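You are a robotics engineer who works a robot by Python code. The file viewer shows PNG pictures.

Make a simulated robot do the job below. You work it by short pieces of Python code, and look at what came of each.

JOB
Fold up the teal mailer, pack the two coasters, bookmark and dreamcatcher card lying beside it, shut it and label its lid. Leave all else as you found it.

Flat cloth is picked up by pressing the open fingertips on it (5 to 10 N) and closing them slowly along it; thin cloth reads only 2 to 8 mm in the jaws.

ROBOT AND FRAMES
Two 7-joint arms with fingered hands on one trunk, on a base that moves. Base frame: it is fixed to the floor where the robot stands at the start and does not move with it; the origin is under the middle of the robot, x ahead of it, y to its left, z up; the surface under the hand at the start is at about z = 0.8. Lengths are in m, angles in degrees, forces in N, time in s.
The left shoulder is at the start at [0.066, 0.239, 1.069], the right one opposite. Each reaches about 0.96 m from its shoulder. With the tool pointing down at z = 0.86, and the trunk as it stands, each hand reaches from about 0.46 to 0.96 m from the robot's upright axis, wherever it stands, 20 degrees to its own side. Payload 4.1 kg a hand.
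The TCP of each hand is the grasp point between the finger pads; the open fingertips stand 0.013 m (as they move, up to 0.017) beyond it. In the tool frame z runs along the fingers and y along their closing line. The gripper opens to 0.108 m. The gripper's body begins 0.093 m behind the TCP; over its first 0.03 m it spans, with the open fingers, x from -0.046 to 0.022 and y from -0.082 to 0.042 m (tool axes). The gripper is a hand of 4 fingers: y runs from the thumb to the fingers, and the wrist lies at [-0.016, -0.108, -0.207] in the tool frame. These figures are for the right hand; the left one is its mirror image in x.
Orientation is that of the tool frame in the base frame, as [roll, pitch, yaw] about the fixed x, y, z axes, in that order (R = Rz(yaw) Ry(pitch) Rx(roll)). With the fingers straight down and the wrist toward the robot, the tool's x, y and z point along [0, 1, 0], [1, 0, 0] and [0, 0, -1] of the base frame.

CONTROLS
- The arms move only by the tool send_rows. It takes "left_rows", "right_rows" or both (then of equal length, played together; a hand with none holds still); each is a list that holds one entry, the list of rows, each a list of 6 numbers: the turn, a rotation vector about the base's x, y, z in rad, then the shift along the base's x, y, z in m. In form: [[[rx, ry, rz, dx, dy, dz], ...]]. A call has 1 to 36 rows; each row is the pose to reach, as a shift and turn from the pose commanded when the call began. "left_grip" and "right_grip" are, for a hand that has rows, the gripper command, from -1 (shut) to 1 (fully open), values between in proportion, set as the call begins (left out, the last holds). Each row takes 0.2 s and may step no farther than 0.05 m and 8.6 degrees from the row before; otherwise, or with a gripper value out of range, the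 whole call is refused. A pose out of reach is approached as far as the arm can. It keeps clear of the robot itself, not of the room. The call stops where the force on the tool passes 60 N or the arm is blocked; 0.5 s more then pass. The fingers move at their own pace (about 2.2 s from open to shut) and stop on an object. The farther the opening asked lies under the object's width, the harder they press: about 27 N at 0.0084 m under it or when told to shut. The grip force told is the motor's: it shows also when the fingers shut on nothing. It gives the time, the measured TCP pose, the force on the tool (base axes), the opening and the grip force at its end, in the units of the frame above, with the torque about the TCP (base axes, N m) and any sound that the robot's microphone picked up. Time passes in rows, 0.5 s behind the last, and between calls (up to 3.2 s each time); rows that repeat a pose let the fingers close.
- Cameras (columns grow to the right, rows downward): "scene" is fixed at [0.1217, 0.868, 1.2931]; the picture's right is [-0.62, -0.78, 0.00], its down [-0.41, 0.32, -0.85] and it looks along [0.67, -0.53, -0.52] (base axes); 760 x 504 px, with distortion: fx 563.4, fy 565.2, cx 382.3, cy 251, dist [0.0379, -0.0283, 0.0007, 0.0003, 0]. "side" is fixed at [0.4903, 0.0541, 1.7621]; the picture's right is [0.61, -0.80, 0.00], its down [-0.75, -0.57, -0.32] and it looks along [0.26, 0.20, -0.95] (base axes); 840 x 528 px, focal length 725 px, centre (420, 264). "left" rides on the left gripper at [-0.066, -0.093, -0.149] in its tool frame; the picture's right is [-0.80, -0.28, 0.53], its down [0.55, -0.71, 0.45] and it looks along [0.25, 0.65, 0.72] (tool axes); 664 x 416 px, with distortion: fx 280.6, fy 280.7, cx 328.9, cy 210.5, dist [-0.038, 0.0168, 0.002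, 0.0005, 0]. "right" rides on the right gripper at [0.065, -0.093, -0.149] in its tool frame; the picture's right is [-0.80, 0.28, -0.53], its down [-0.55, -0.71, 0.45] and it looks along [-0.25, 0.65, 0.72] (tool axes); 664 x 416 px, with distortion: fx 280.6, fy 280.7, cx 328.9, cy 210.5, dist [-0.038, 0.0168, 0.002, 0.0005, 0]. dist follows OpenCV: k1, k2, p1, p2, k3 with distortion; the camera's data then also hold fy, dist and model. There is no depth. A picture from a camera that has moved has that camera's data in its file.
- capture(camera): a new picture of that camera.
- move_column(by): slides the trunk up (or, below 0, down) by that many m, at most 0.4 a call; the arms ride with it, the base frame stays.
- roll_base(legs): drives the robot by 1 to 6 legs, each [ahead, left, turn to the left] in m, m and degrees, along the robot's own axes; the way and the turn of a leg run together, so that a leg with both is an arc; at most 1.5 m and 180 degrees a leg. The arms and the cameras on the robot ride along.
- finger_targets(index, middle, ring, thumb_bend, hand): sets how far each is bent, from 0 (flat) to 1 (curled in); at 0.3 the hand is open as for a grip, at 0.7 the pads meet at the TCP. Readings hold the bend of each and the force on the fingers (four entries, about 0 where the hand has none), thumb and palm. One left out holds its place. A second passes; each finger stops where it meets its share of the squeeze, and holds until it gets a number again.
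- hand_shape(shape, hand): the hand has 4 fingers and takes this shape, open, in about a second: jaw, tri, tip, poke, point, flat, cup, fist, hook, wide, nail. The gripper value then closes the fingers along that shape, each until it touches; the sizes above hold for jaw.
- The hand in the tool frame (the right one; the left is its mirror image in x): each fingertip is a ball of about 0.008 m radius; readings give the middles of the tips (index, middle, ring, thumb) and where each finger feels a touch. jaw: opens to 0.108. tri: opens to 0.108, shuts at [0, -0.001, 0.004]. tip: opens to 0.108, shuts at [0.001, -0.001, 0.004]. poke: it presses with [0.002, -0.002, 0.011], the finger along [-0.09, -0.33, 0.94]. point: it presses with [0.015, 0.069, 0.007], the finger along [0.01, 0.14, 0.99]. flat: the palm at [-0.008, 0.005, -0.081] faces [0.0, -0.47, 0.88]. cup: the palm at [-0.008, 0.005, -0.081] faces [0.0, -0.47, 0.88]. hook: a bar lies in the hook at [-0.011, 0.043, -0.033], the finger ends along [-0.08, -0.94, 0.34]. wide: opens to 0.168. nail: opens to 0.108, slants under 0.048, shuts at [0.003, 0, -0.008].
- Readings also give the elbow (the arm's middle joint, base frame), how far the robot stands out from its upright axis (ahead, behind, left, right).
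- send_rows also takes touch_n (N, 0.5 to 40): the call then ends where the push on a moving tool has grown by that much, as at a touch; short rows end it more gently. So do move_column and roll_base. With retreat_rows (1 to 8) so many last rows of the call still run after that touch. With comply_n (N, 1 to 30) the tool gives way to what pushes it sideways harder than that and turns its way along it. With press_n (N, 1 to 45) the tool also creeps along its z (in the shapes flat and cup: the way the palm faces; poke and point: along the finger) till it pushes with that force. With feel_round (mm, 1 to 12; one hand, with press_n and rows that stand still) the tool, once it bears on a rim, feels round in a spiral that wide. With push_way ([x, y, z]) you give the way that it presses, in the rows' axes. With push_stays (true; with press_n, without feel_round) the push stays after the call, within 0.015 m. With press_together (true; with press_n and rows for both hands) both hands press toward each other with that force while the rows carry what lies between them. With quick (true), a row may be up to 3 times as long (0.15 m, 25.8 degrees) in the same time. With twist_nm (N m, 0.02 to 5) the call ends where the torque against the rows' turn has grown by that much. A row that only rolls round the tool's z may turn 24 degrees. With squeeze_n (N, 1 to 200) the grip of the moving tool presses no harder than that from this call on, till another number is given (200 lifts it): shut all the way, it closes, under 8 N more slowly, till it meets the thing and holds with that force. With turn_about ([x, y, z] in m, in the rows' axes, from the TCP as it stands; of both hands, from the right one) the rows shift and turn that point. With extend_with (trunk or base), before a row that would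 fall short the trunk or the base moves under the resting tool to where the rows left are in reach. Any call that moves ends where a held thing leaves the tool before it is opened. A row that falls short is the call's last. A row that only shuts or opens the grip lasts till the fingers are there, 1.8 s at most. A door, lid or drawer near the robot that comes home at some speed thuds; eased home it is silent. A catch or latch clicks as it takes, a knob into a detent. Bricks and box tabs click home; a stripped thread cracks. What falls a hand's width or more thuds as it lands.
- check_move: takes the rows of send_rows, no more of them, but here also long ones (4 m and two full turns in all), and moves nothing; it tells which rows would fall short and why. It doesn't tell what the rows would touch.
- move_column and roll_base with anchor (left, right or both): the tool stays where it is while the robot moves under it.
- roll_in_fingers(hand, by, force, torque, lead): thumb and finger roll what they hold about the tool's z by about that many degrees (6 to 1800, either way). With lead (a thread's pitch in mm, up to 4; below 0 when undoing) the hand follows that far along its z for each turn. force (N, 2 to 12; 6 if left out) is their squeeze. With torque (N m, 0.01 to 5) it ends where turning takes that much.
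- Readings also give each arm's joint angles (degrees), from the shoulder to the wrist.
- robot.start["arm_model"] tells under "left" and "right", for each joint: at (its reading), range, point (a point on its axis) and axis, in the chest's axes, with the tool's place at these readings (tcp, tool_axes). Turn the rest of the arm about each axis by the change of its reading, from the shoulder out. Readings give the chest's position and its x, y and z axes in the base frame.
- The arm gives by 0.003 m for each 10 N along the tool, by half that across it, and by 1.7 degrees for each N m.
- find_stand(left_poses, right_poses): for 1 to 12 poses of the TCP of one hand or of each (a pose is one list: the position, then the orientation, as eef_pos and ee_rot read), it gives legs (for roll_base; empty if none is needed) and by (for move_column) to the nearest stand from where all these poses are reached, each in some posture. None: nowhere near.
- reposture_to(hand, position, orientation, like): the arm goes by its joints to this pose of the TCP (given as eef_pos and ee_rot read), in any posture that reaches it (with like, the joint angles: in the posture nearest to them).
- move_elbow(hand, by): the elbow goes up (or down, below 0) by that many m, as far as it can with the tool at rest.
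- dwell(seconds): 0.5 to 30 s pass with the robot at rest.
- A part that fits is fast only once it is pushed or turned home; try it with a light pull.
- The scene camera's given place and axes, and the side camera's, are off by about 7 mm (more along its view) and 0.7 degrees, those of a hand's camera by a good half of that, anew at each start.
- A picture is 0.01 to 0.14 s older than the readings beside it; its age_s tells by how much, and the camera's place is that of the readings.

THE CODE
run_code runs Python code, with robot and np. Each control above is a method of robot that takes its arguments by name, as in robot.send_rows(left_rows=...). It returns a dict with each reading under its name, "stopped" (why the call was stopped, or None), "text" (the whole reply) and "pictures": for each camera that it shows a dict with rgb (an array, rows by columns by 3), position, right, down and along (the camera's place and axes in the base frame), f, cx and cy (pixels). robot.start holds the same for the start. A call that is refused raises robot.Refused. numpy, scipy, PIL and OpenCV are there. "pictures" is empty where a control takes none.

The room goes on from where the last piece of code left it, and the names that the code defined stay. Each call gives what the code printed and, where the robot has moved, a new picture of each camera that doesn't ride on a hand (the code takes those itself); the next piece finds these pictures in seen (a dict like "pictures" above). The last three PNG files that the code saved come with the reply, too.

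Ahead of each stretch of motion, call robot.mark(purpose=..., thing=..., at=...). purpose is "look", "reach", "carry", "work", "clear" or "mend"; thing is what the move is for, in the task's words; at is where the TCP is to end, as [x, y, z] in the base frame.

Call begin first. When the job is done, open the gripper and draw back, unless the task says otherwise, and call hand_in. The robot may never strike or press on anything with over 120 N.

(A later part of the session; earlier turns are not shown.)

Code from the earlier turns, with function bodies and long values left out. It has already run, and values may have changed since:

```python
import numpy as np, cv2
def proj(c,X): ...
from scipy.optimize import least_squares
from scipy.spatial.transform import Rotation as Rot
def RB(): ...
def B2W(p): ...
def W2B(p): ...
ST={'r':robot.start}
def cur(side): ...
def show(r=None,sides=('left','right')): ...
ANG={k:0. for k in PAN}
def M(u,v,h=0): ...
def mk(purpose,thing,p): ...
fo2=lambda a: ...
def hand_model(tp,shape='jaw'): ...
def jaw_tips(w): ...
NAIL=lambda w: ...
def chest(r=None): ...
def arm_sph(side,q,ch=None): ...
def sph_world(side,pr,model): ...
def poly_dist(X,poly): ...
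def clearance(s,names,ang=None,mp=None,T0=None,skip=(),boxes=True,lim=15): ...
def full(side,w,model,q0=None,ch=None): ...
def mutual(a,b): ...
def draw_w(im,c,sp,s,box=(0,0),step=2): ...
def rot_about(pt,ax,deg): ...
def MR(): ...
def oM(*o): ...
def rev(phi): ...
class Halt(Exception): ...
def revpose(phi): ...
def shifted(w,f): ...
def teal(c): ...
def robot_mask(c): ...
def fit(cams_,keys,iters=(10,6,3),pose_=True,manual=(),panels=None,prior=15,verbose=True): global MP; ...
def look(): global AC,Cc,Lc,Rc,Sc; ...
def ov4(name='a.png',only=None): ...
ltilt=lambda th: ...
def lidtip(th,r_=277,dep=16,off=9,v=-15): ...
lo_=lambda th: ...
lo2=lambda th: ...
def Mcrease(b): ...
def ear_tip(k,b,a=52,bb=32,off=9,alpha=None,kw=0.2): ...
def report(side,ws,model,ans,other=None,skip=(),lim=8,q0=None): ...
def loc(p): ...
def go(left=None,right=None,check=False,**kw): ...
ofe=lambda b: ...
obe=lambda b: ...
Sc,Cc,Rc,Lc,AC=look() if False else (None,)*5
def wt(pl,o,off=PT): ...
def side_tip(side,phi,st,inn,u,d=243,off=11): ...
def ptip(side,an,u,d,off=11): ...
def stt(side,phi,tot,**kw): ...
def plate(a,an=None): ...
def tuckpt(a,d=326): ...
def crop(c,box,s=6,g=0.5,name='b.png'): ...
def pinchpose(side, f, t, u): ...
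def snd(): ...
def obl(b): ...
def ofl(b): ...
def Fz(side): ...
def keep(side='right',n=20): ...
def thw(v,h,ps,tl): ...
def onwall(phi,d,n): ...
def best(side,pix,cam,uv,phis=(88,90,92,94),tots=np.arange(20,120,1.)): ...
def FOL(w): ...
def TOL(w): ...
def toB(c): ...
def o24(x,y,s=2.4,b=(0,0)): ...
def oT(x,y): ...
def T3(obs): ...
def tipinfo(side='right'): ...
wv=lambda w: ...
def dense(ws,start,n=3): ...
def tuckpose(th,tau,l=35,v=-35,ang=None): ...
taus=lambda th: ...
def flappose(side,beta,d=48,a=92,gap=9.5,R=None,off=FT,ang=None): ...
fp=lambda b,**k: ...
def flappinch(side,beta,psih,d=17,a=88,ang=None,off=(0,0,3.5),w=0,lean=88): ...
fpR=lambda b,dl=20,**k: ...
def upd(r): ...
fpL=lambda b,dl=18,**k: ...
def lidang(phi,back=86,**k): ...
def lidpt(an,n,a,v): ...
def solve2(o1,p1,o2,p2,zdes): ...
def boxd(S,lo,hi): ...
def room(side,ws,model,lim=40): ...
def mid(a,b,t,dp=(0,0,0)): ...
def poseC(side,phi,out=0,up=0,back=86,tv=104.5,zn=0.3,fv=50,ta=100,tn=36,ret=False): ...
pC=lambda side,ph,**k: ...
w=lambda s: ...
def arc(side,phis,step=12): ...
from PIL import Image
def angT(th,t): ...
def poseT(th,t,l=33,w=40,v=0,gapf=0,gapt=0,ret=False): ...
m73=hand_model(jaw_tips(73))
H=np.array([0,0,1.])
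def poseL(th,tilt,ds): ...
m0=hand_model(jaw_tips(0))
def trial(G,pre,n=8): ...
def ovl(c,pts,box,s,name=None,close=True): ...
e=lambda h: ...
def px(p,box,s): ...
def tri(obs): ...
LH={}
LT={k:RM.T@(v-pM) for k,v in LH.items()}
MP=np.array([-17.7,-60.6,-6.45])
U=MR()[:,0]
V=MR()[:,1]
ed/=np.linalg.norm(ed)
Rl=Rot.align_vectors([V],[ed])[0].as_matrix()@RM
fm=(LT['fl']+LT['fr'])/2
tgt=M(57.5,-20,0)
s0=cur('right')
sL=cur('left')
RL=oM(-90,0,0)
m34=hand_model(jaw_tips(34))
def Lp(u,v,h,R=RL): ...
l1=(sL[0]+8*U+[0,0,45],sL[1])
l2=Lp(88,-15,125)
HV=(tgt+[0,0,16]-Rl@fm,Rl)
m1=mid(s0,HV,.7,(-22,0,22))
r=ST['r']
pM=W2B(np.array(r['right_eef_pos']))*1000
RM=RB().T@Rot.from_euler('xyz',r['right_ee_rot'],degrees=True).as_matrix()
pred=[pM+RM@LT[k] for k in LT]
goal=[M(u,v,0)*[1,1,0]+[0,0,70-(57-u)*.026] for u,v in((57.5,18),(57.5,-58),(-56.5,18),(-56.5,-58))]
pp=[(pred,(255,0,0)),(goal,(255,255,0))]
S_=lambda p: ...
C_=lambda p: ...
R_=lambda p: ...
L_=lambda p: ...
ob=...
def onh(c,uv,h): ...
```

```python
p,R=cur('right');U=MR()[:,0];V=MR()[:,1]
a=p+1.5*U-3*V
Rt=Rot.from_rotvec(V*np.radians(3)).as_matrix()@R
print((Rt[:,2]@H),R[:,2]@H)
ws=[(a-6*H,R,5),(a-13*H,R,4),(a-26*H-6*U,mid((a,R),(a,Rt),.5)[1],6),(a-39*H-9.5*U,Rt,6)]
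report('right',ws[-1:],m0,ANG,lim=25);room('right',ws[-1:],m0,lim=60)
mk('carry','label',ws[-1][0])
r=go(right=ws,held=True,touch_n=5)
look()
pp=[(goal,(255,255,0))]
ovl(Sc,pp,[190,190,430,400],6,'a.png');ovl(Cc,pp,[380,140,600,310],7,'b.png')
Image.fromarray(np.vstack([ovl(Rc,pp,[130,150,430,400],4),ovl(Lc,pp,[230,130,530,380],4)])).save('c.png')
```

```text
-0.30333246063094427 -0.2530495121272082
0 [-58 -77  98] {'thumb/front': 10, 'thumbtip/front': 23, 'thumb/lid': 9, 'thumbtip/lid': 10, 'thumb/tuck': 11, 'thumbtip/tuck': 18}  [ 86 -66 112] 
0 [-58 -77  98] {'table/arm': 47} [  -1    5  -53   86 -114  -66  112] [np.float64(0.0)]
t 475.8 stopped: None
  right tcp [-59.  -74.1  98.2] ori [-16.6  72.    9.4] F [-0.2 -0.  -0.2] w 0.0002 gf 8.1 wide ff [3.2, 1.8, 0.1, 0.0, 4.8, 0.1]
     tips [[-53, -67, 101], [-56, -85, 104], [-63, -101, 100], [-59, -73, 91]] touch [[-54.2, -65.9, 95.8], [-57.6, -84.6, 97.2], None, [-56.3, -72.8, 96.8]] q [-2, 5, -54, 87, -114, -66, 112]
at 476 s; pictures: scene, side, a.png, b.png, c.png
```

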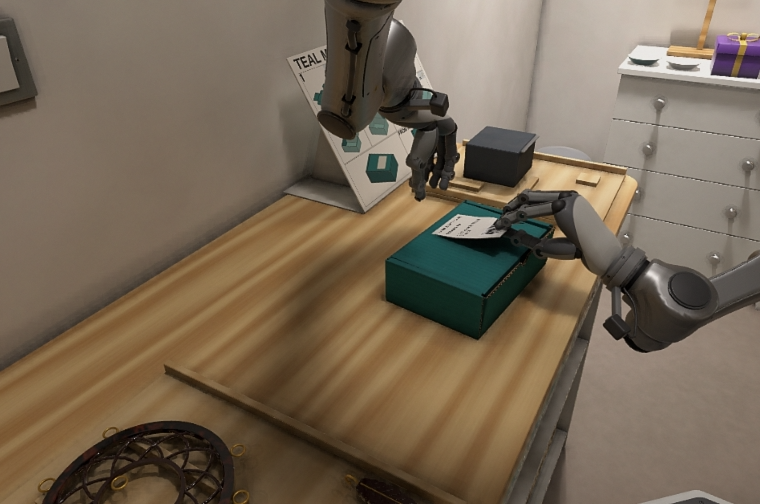

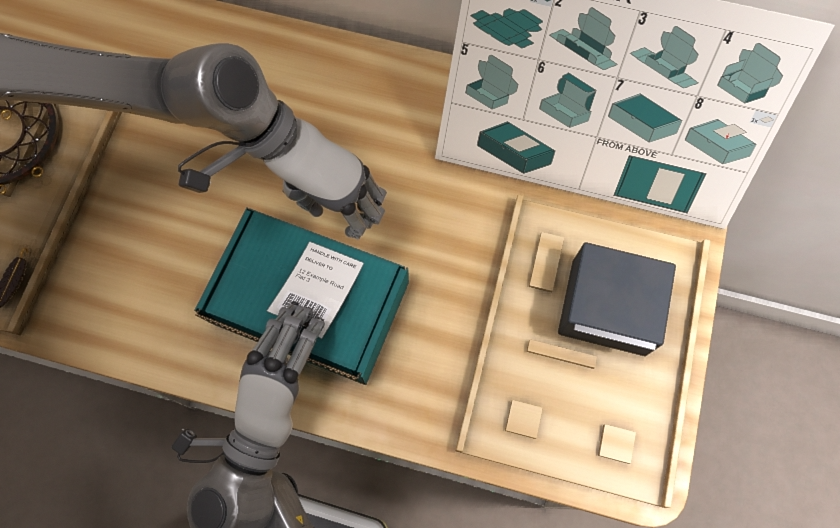

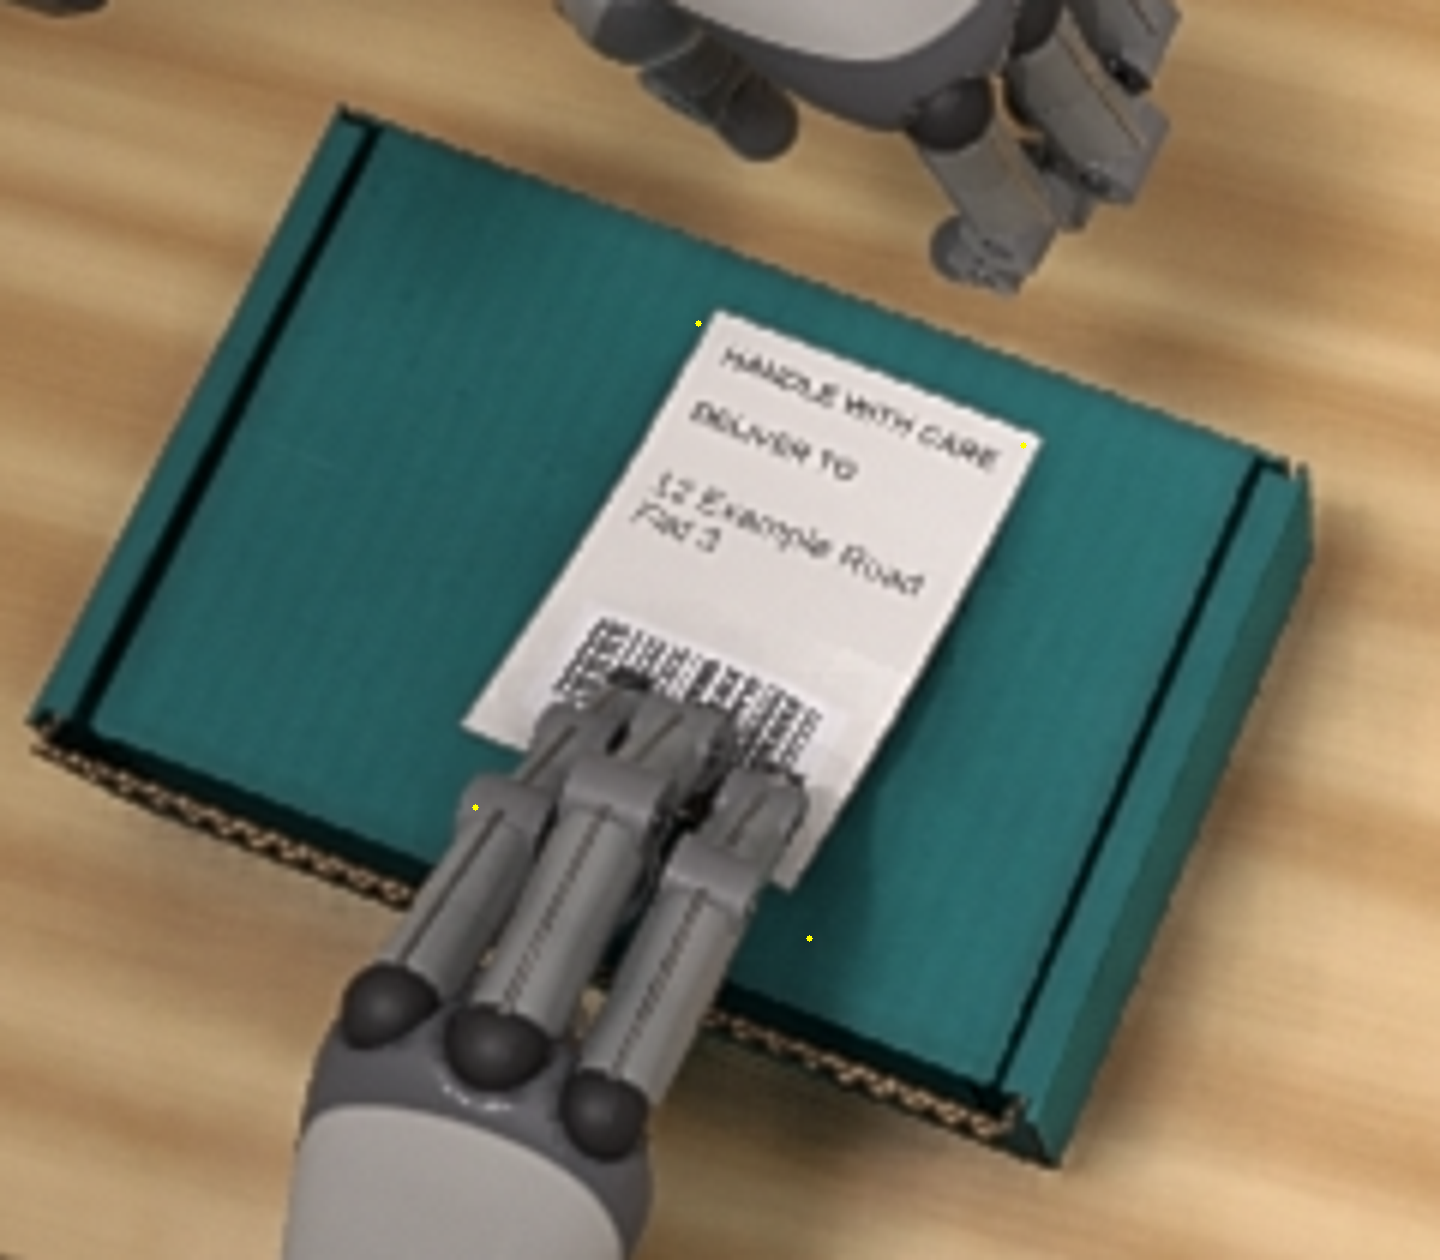

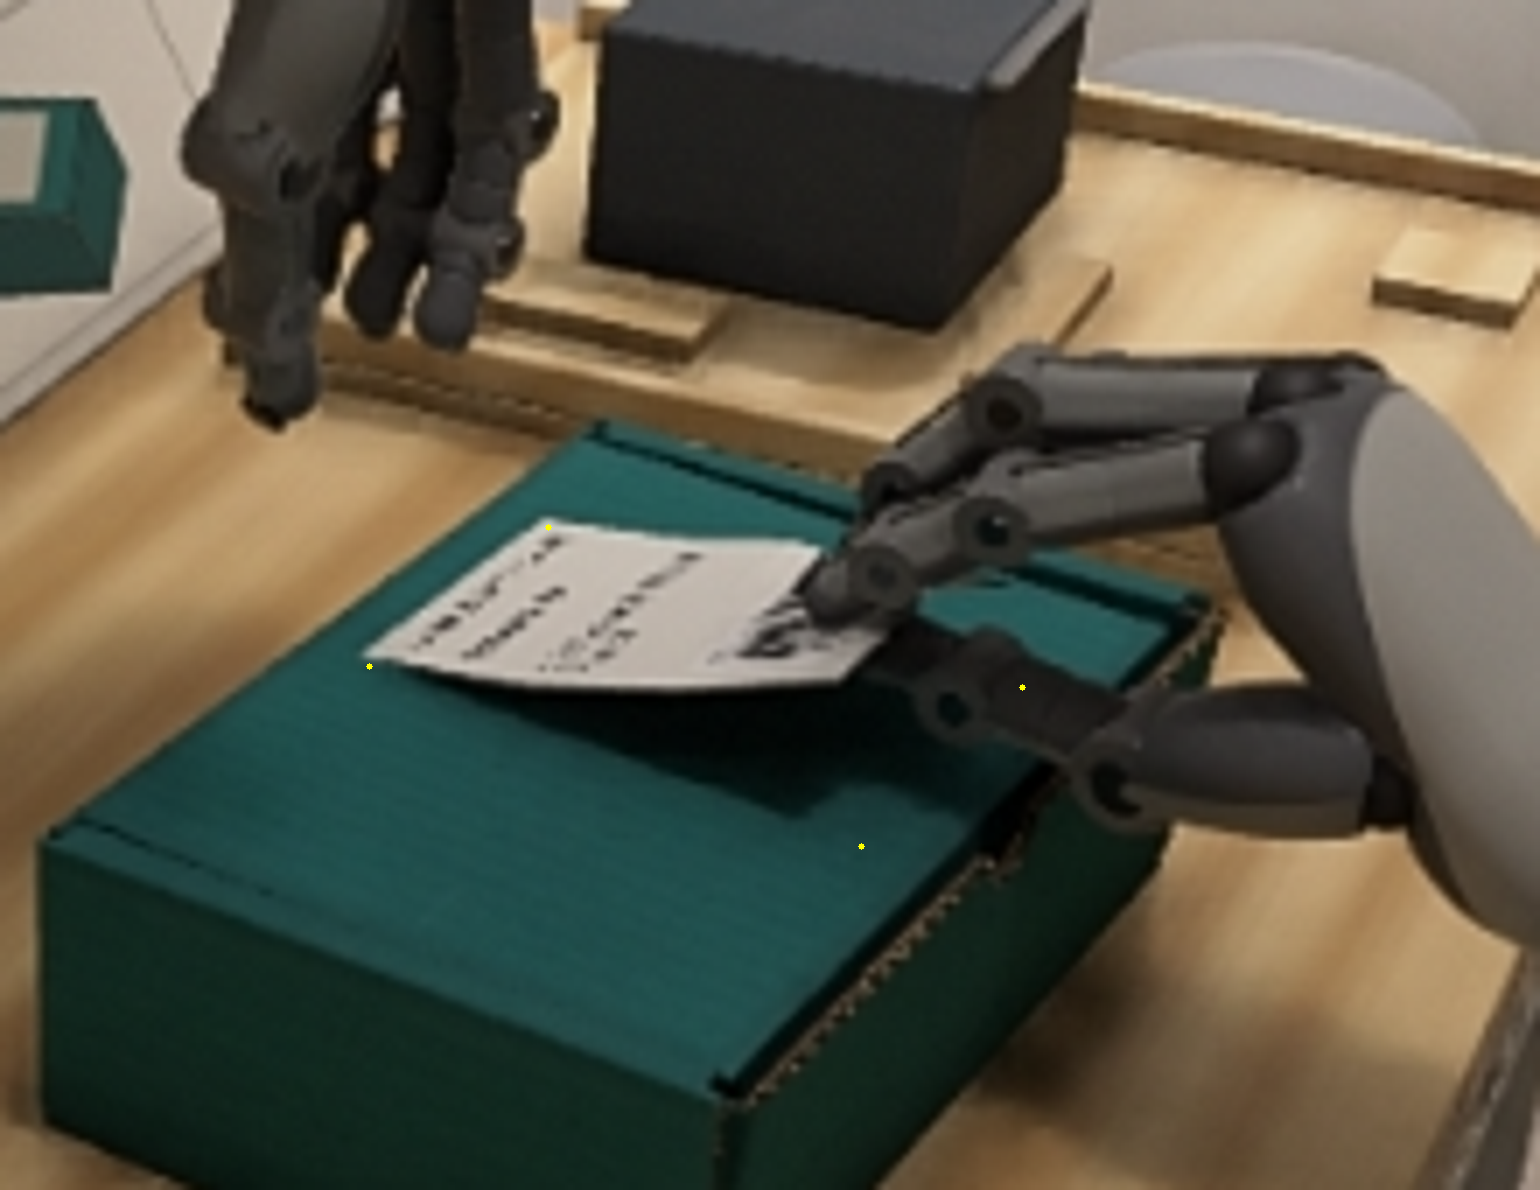

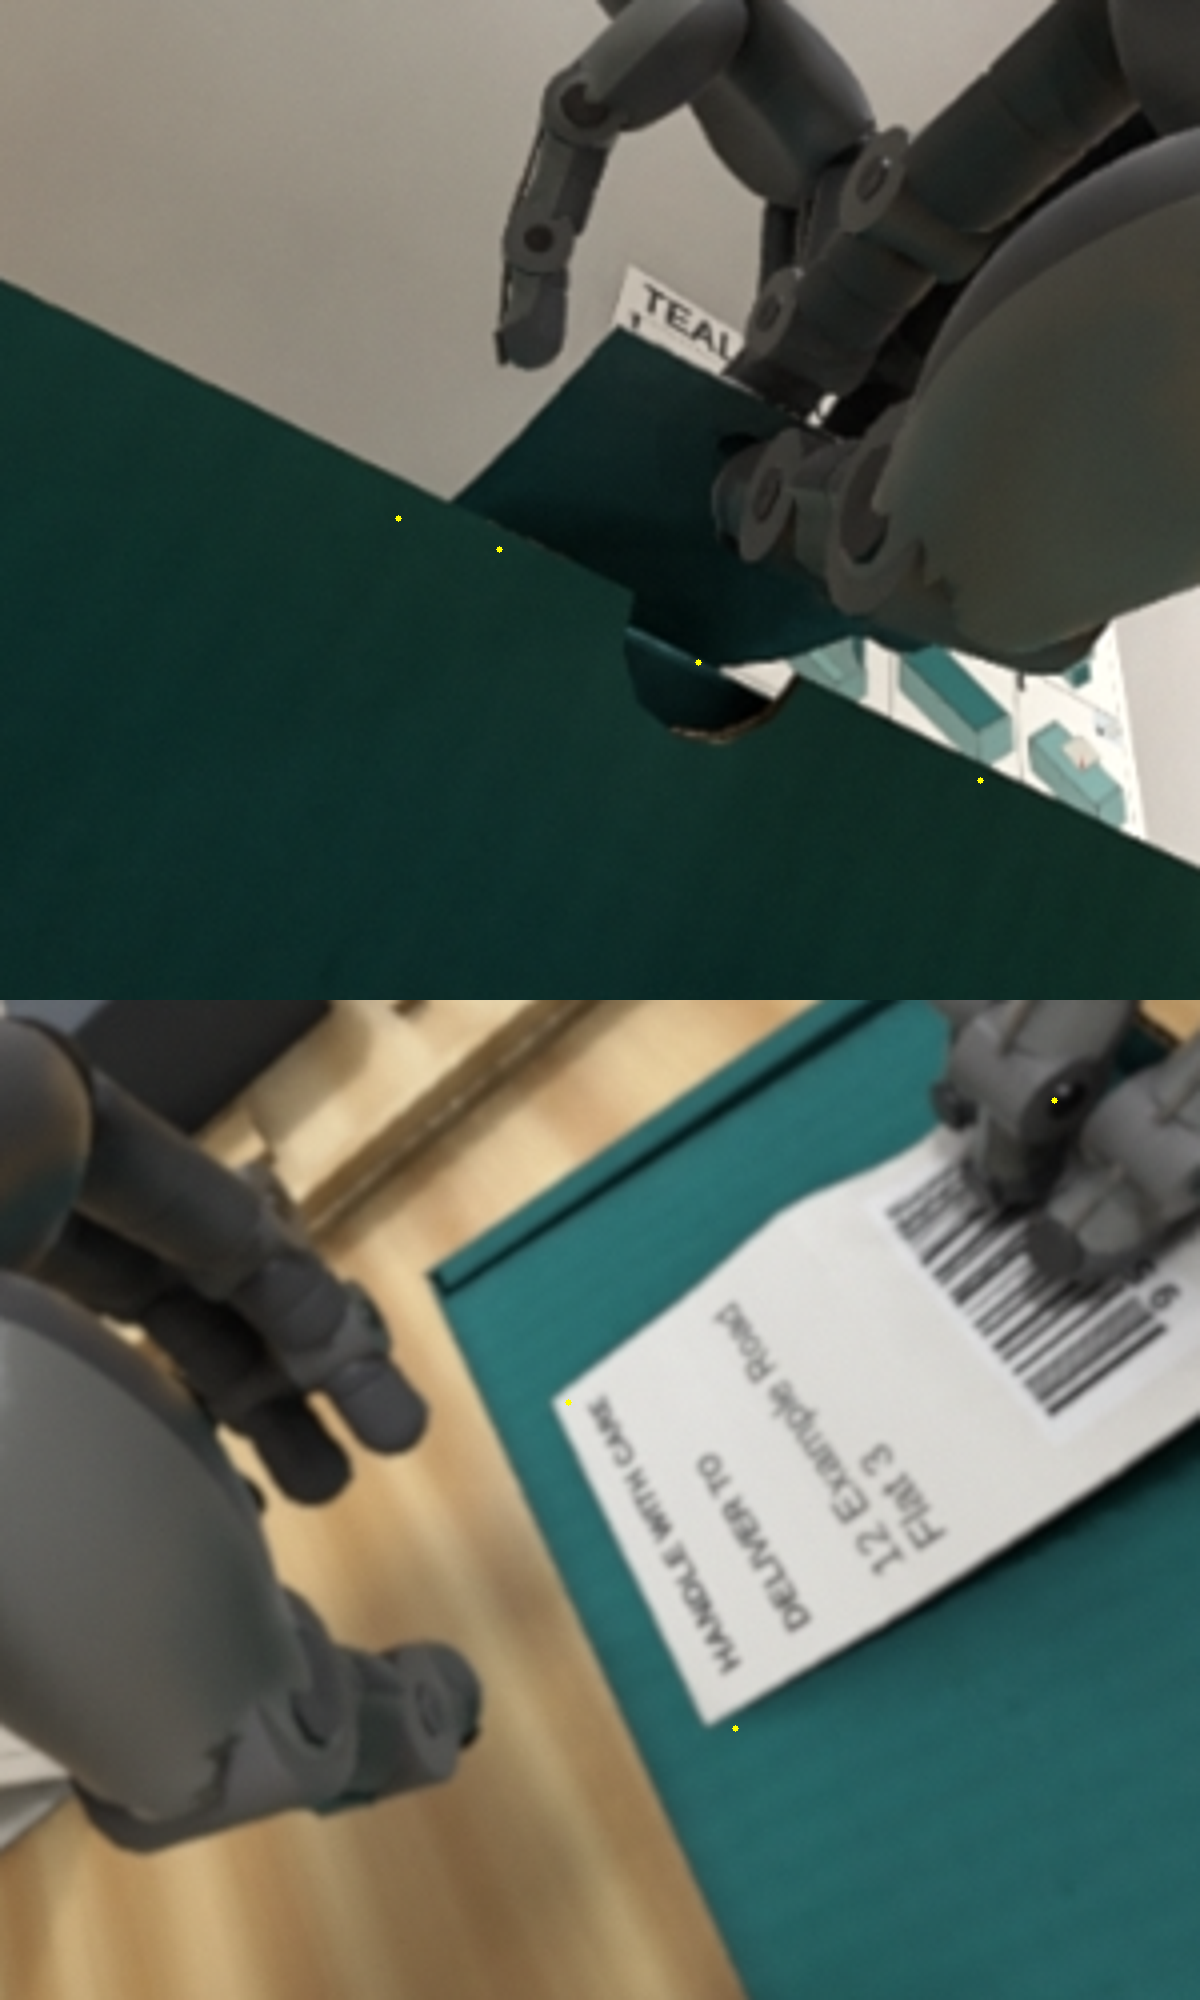

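```python
p,R=cur('right')
mk('reach','label',Lp(43,-21,87)[0])
r=go(left=[Lp(50,-20,108),(*Lp(43,-21,87),10)],right=[(p-2.5*U,R),(p-2.5*U,R)],held=True)
look()
ovl(Cc,pp,[380,140,600,310],7,'b.png')
Image.fromarray(ovl(Lc,pp,[230,100,560,400],4)).save('c.png')
```

```text
t 477.3 stopped: None
  left tcp [ 22.4 -87.3  87.6] ori [-96.4  -0.1   0.1] F [-0.8 -0.4 -0.7] w 0.036 gf 0.0 jaw ff [0.0, 0.1, 0.1, 0.0, 0.1, 0.1]
     tips [[11, -112, 83], [29, -113, 84], [46, -117, 87], [28, -61, 85]] touch None q [89, 39, -122, 89, -17, 22, 90]
  right tcp [-61.4 -75.5  97.8] ori [-16.6  72.2   9.5] F [-0.3 -0.2 -1. ] w 0.0002 gf 8.2 wide ff [3.2, 1.8, 0.0, 0.0, 4.9, 0.0]
     tips [[-55, -68, 101], [-58, -86, 104], [-65, -102, 100], [-62, -74, 91]] touch [[-56.7, -68.4, 96.9], [-59.3, -85.0, 96.3], None, [-58.6, -73.8, 95.6]] q [-2, 5, -54, 87, -114, -66, 112]
at 477 s; pictures: scene, side, b.png, c.png
```

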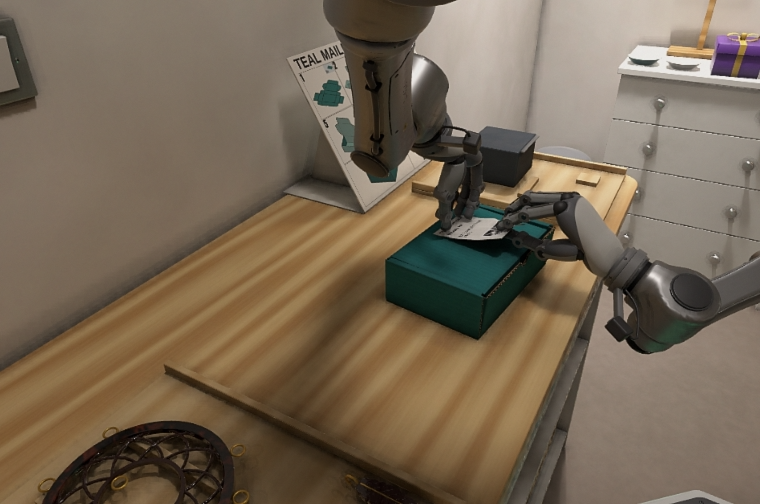

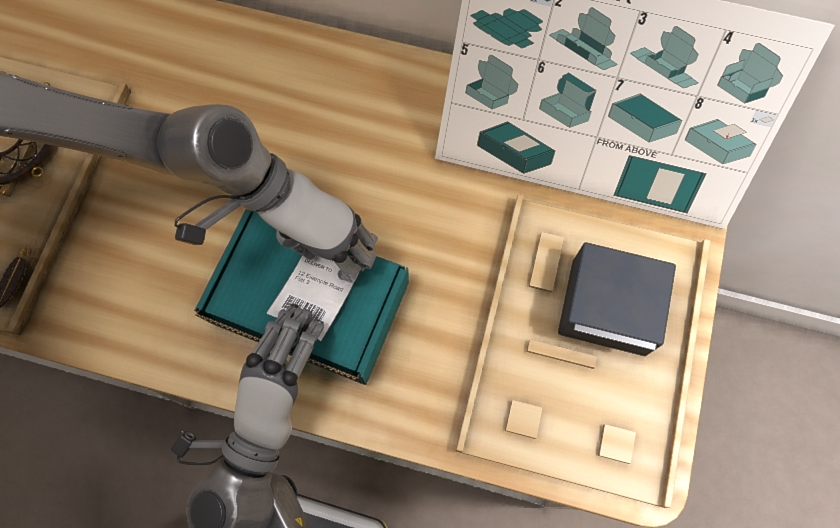

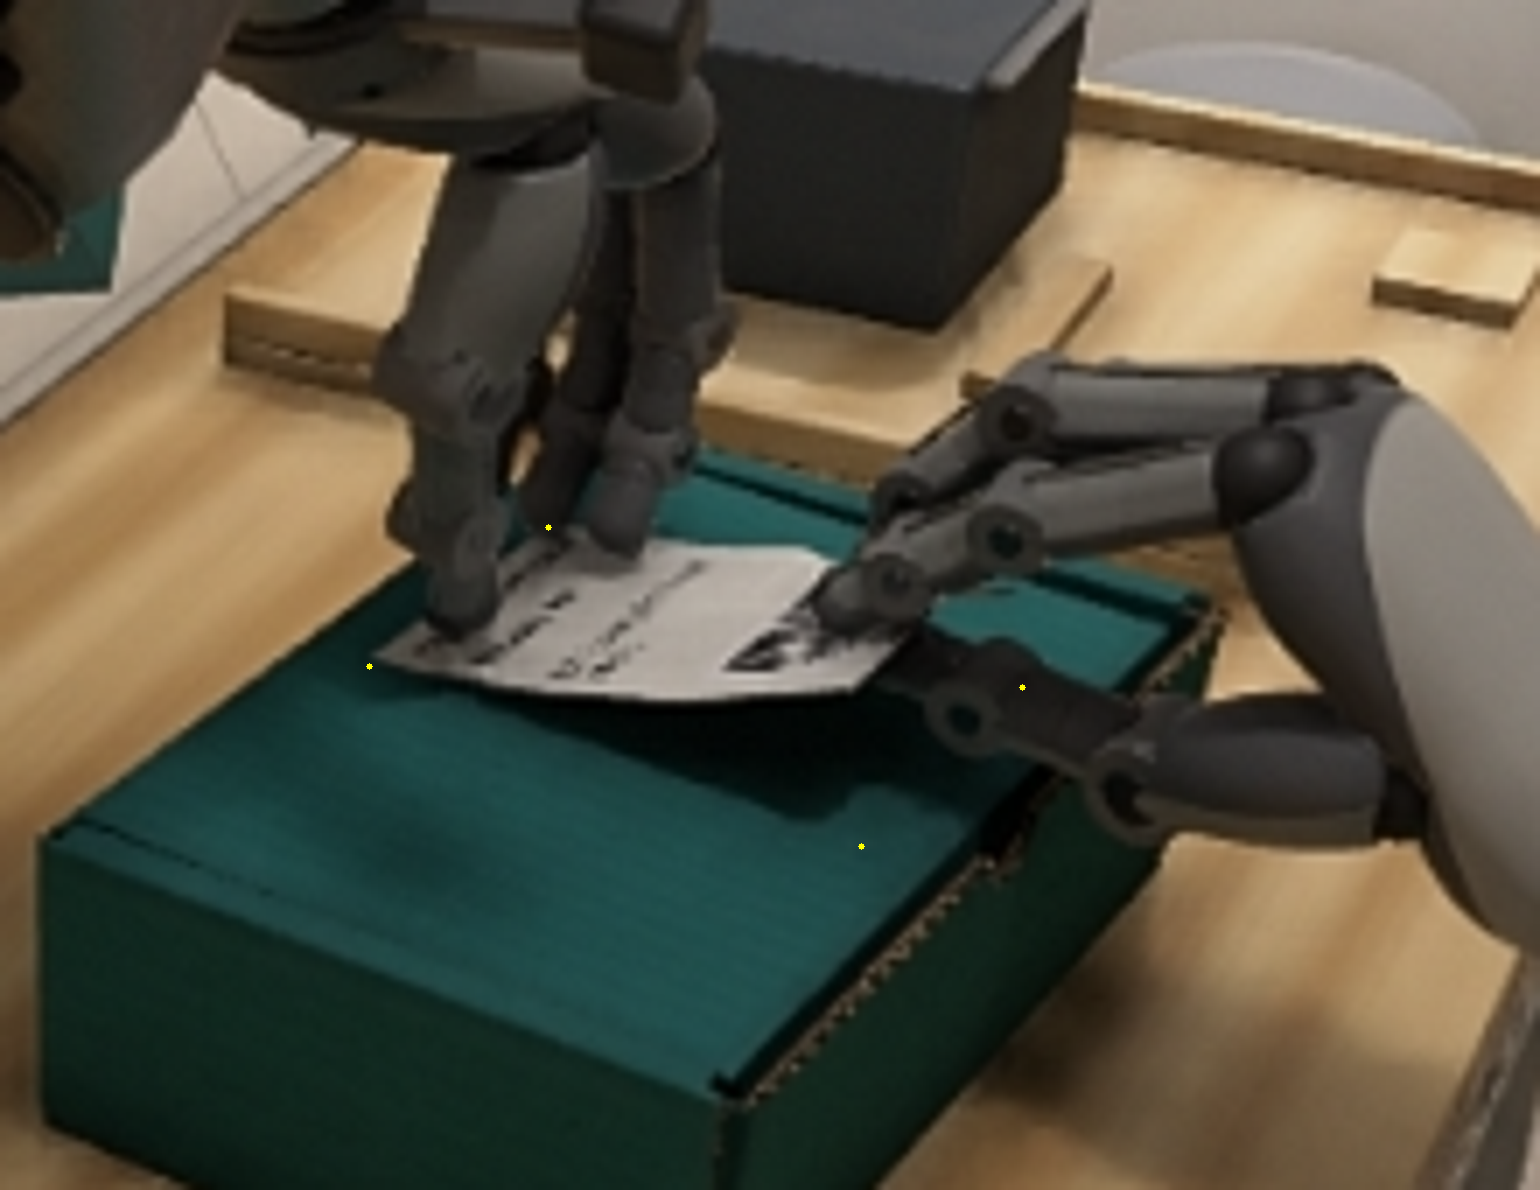

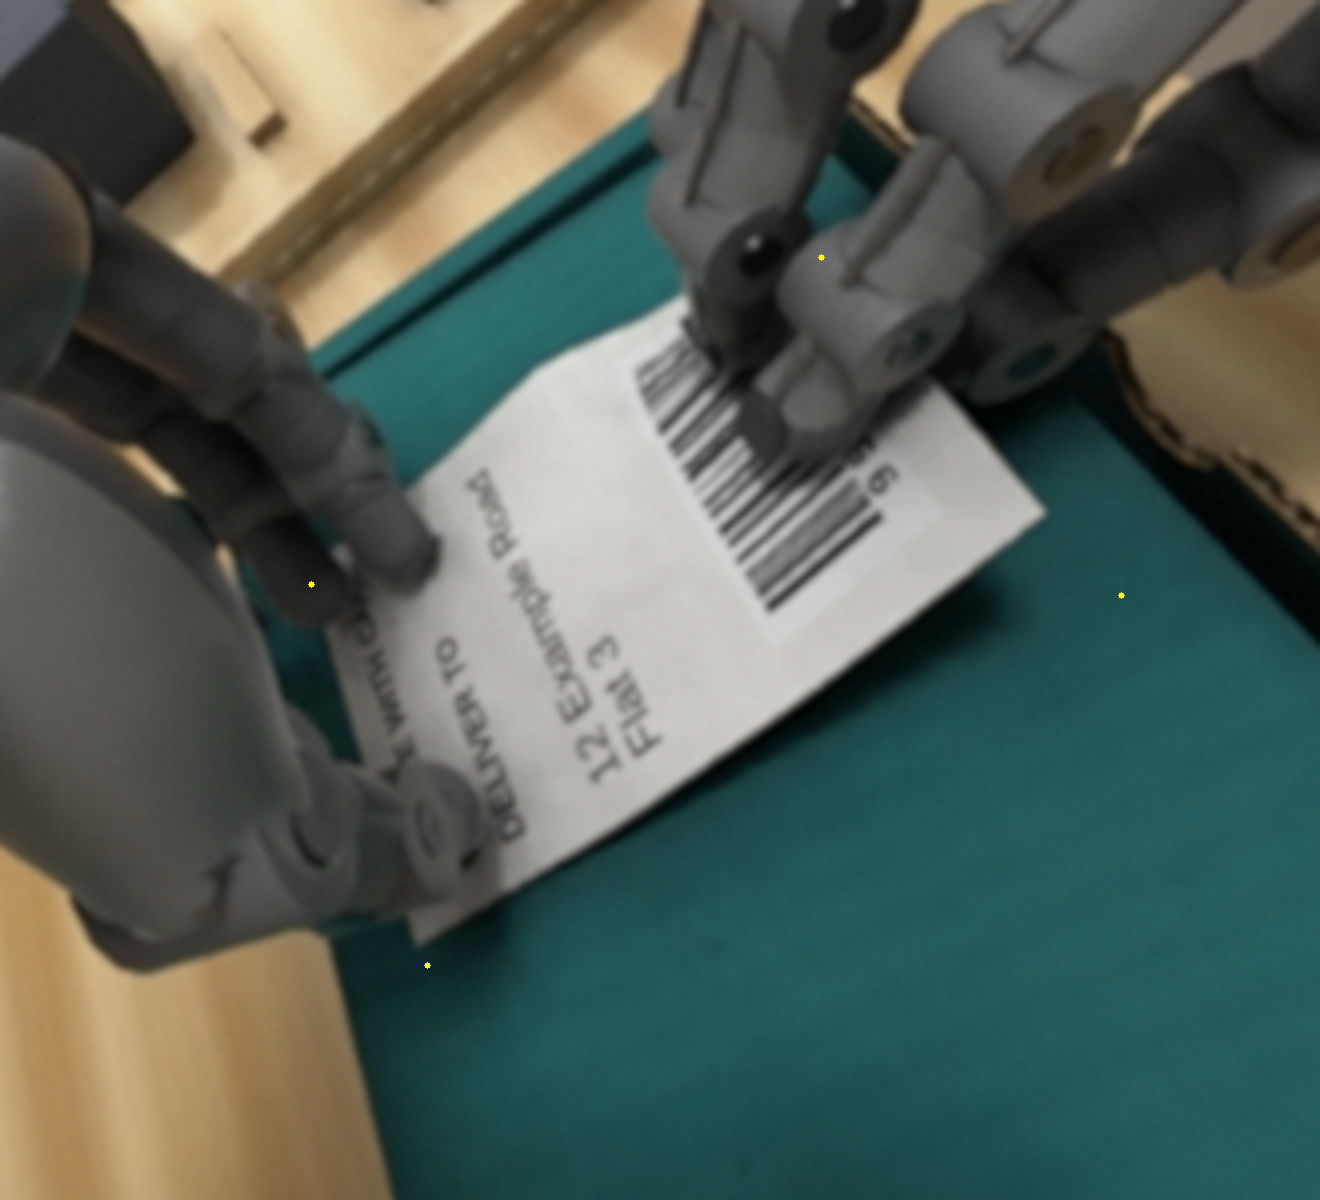

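```python
p,R=cur('left')
mk('work','label',p-5*H)
r=go(left=[(p-4*H,R)]*4,press_n=8,push_way=[0,0,-1],push_stays=True)
p,R=cur('right')
mk('clear','label',p-55*U+4*H)
r=go(right=[(p,R),(p,R),(p-22*U-1*H,R,8),(p-55*U+4*H,R,17)],rg=wv(20),quiet=True)
show()
look()
ovl(Cc,pp,[380,140,600,310],7,'b.png')
Image.fromarray(ovl(Lc,pp,[230,100,560,400],4)).save('c.png')
```

```text
t 478.6 stopped: None
  left tcp [ 22.8 -88.1  81.8] ori [-96.3   0.3   0. ] F [-0.2 -1.1  7.8] w 0.0319 gf 0.1 jaw ff [3.6, 0.5, 0.0, 0.1, 4.0, 0.1]
     tips [[13, -110, 78], [30, -111, 78], [47, -117, 81], [27, -70, 80]] touch [[7.3, -110.1, 69.6], [34.0, -110.7, 70.0], None, [22.4, -66.0, 70.5]] q [88, 39, -121, 88, -17, 22, 89]
t 482.2 stopped: None
  left tcp [ 23.4 -87.9  82. ] ori [-96.4  -0.    0. ] F [-0.7 -1.1  6.1] w 0.0355 gf 0.1 jaw ff [0.2, 3.8, 0.1, 0.1, 3.3, 0.0]
     tips [[12, -112, 78], [30, -112, 77], [47, -117, 81], [29, -62, 80]] touch [None, [28.2, -110.4, 68.2], None, [24.2, -58.2, 69.4]] q [88, 39, -122, 88, -17, 22, 90]
  right tcp [-115.9  -70.6   99.9] ori [-16.3  71.7   8.9] F [0.  0.  0.5] w 0.0195 gf 0.2 wide ff [0.1, 0.1, 0.0, 0.1, 0.5, 0.0]
     tips [[-105, -64, 115], [-108, -81, 115], [-113, -100, 116], [-119, -70, 81]] touch [None, None, None, [-117.0, -69.5, 88.4]] q [-8, 6, -57, 91, -117, -68, 110]
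at 482 s; pictures: scene, side, b.png, c.png
```

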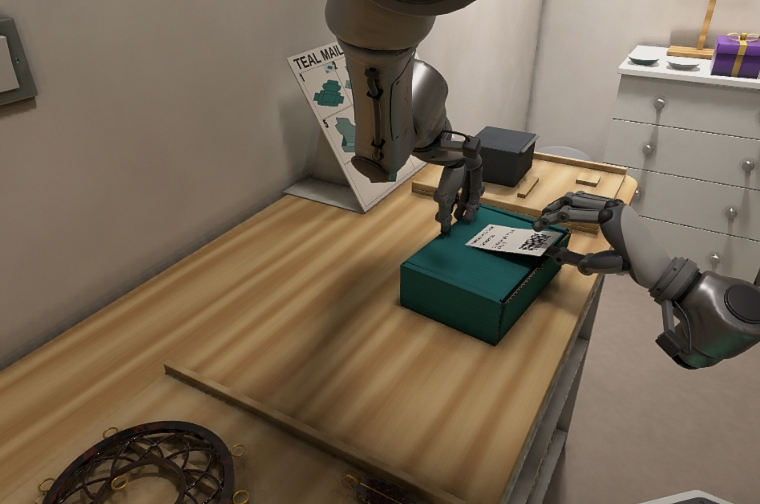

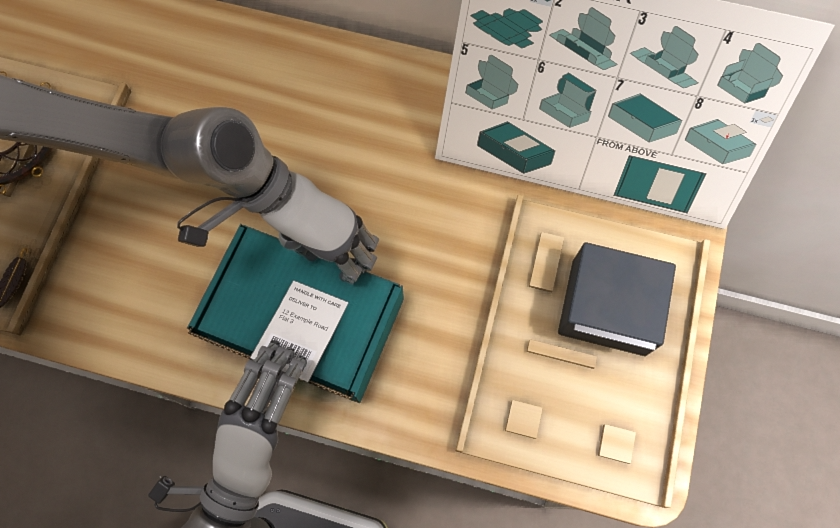

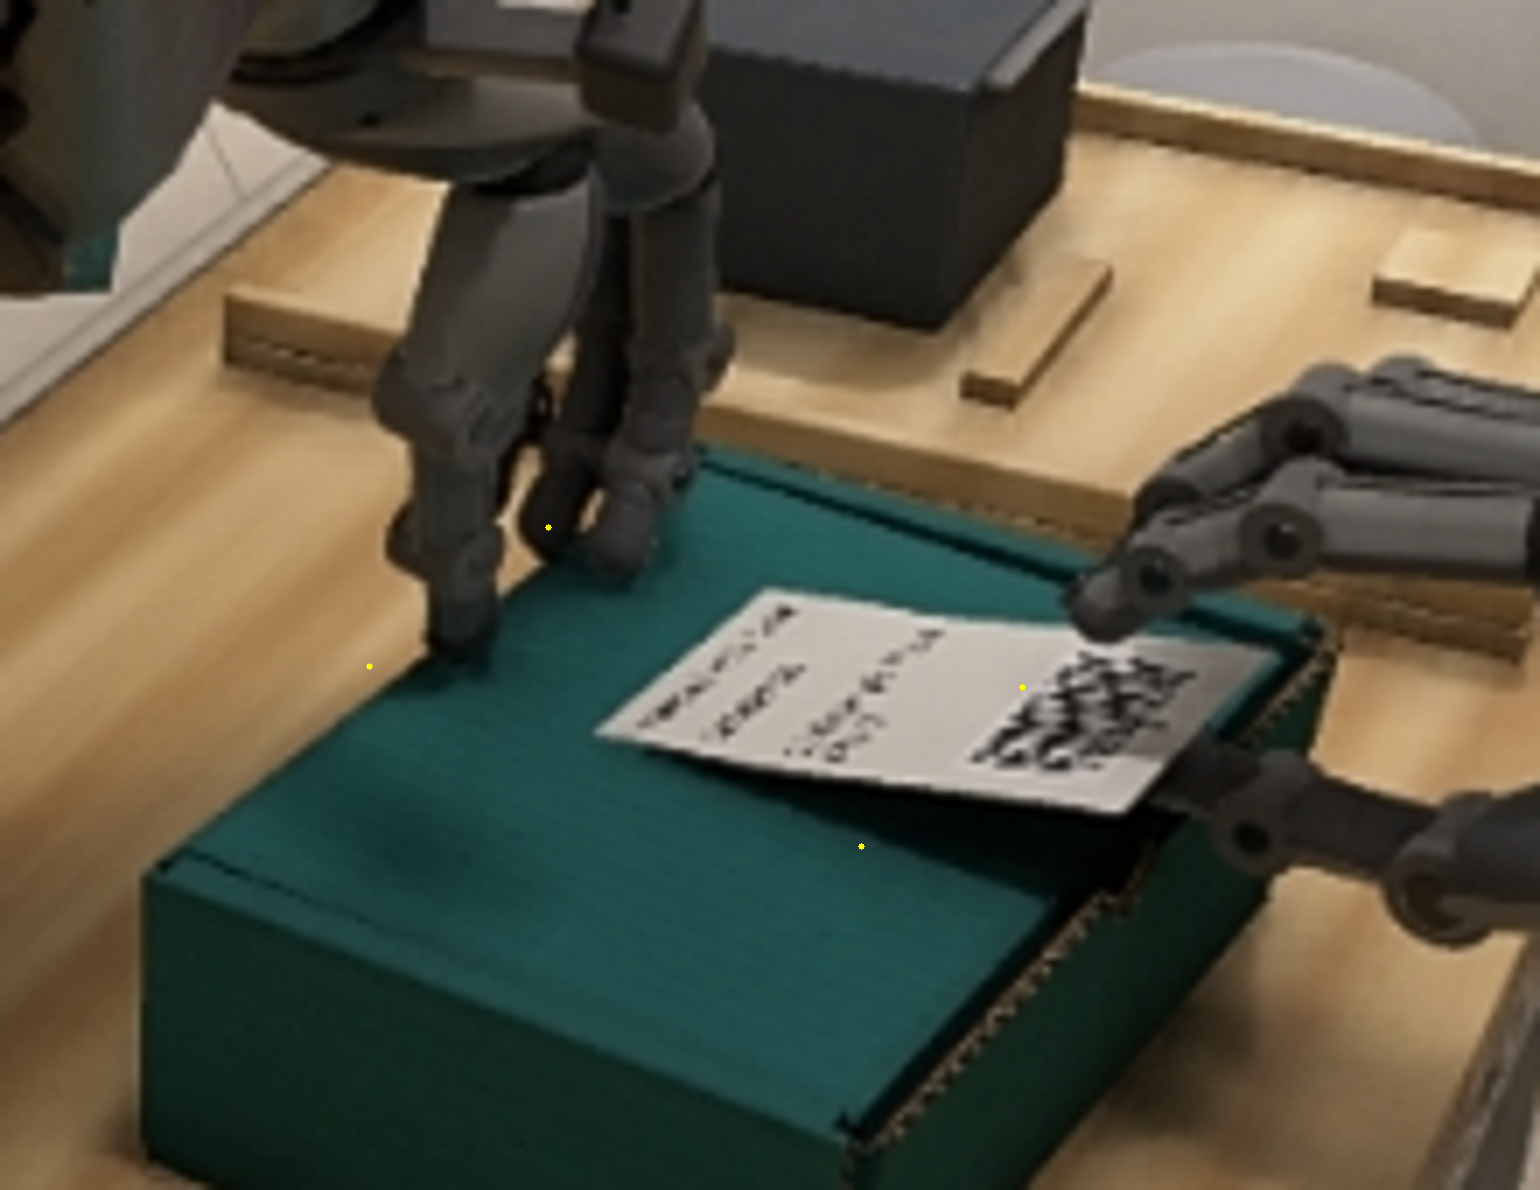

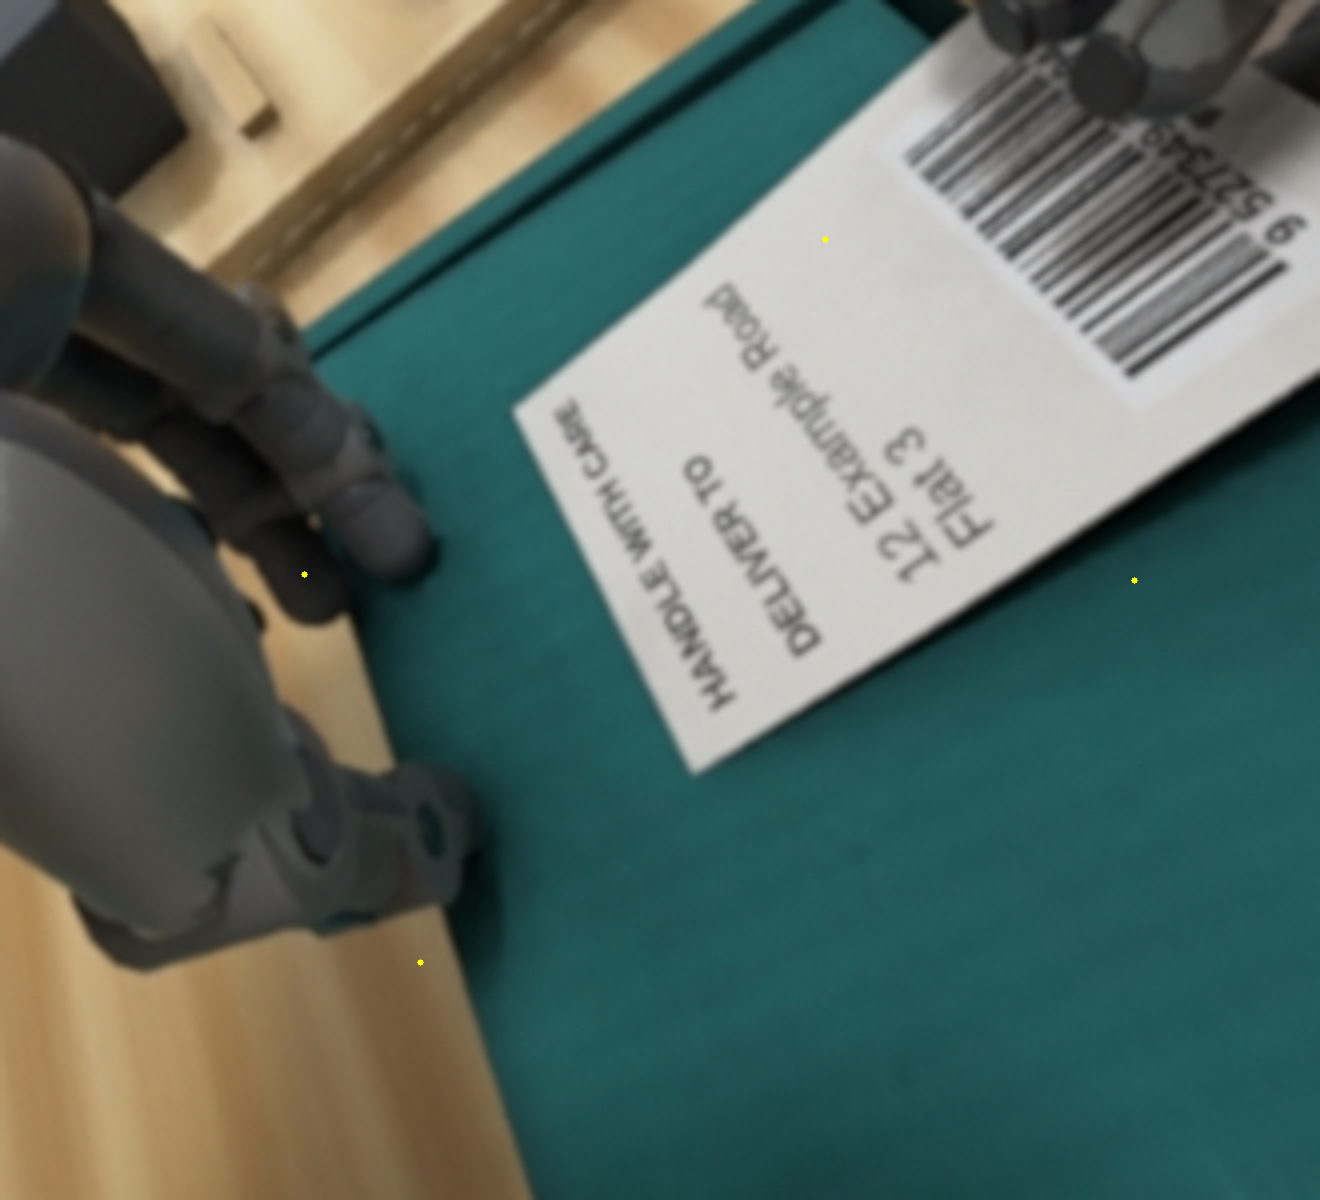

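```python
print(r['text'])
MP0=MP.copy();MP=np.array([-43,-57.5,-6.5])
fit(AC,[],iters=(10,6,4,3,2),pose_=True)
ov4()
ovl(Rc,[],[130,150,530,416],4,'b.png')
ovl(Cc,[],[500,190,640,290],11,'c.png');None
```

```text
time: 482.2
left_eef_pos: [0.6521, 0.3284, 0.8845]
left_ee_rot: [180.0, 0.0, 15.9]
left_contact_force: [-0.2, -1.3, 6.1]
left_still pressing with: 8
left_wrist_torque: [0.0, -0.04, 0.07]
left_gripper_width: 0.0355
left_gripper_force: 0.1
left_shape: jaw
left_bend: [0.57, 0.58, 0.57, 0.56]
left_finger forces: [0.2, 3.8, 0.1, 0.1, 3.3, 0.0]
left_fingertips: [[-0.009, 0.0251, 0.0038], [0.0089, 0.0231, 0.0048], [0.027, 0.0266, 0.0008], [0.0023, -0.0258, 0.0022]]
left_touch: [-, [0.0073, 0.0219, 0.0138], -, [-0.0025, -0.0296, 0.0126]]
left_joint angles: [88.3, 38.7, -121.5, 87.8, -17.1, 22.4, 89.5]
left_elbow: [0.4253, 0.6082, 1.292]
right_eef_pos: [0.5167, 0.2915, 0.9024]
right_ee_rot: [108.1, -2.8, 104.5]
right_contact_force: [0.0, 0.0, 0.5]
right_wrist_torque: [0.0, -0.03, -0.02]
right_gripper_width: 0.0195
right_gripper_force: 0.2
right_shape: wide
right_bend: [0.63, 0.63, 0.63, 0.62]
right_finger forces: [0.1, 0.1, 0.0, 0.1, 0.5, 0.0]
right_fingertips: [[0.0088, 0.0168, 0.0044], [-0.0089, 0.0174, 0.004], [-0.028, 0.0186, 0.0009], [-0.0006, -0.0185, 0.0028]]
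right_touch: [-, -, -, [0.0003, -0.0113, 0.0024]]
right_joint angles: [-7.7, 6.0, -57.4, 91.1, -117.2, -67.8, 110.5]
right_elbow: [0.2447, -0.1126, 0.8845]
right joints allow a turn about the tool's z of: [40.0, -60.0]
trunk travel left (down, up): [-0.773, 0.167]
robot x, y, heading: [0.1228, 0.1146, 20.7]
stands out: [0.646, 0.289, 0.435, 0.325]
chest position: [0.1262, 0.1143, 1.2649]
chest axes: [[0.9333, 0.359, -0.0025], [-0.359, 0.9333, -0.0004], [0.0022, 0.0013, 1.0]]
MP [-41.1 -60.1  -7.1] {} n 946 med 0.64
at 482 s; pictures: a.png, b.png, c.png
```

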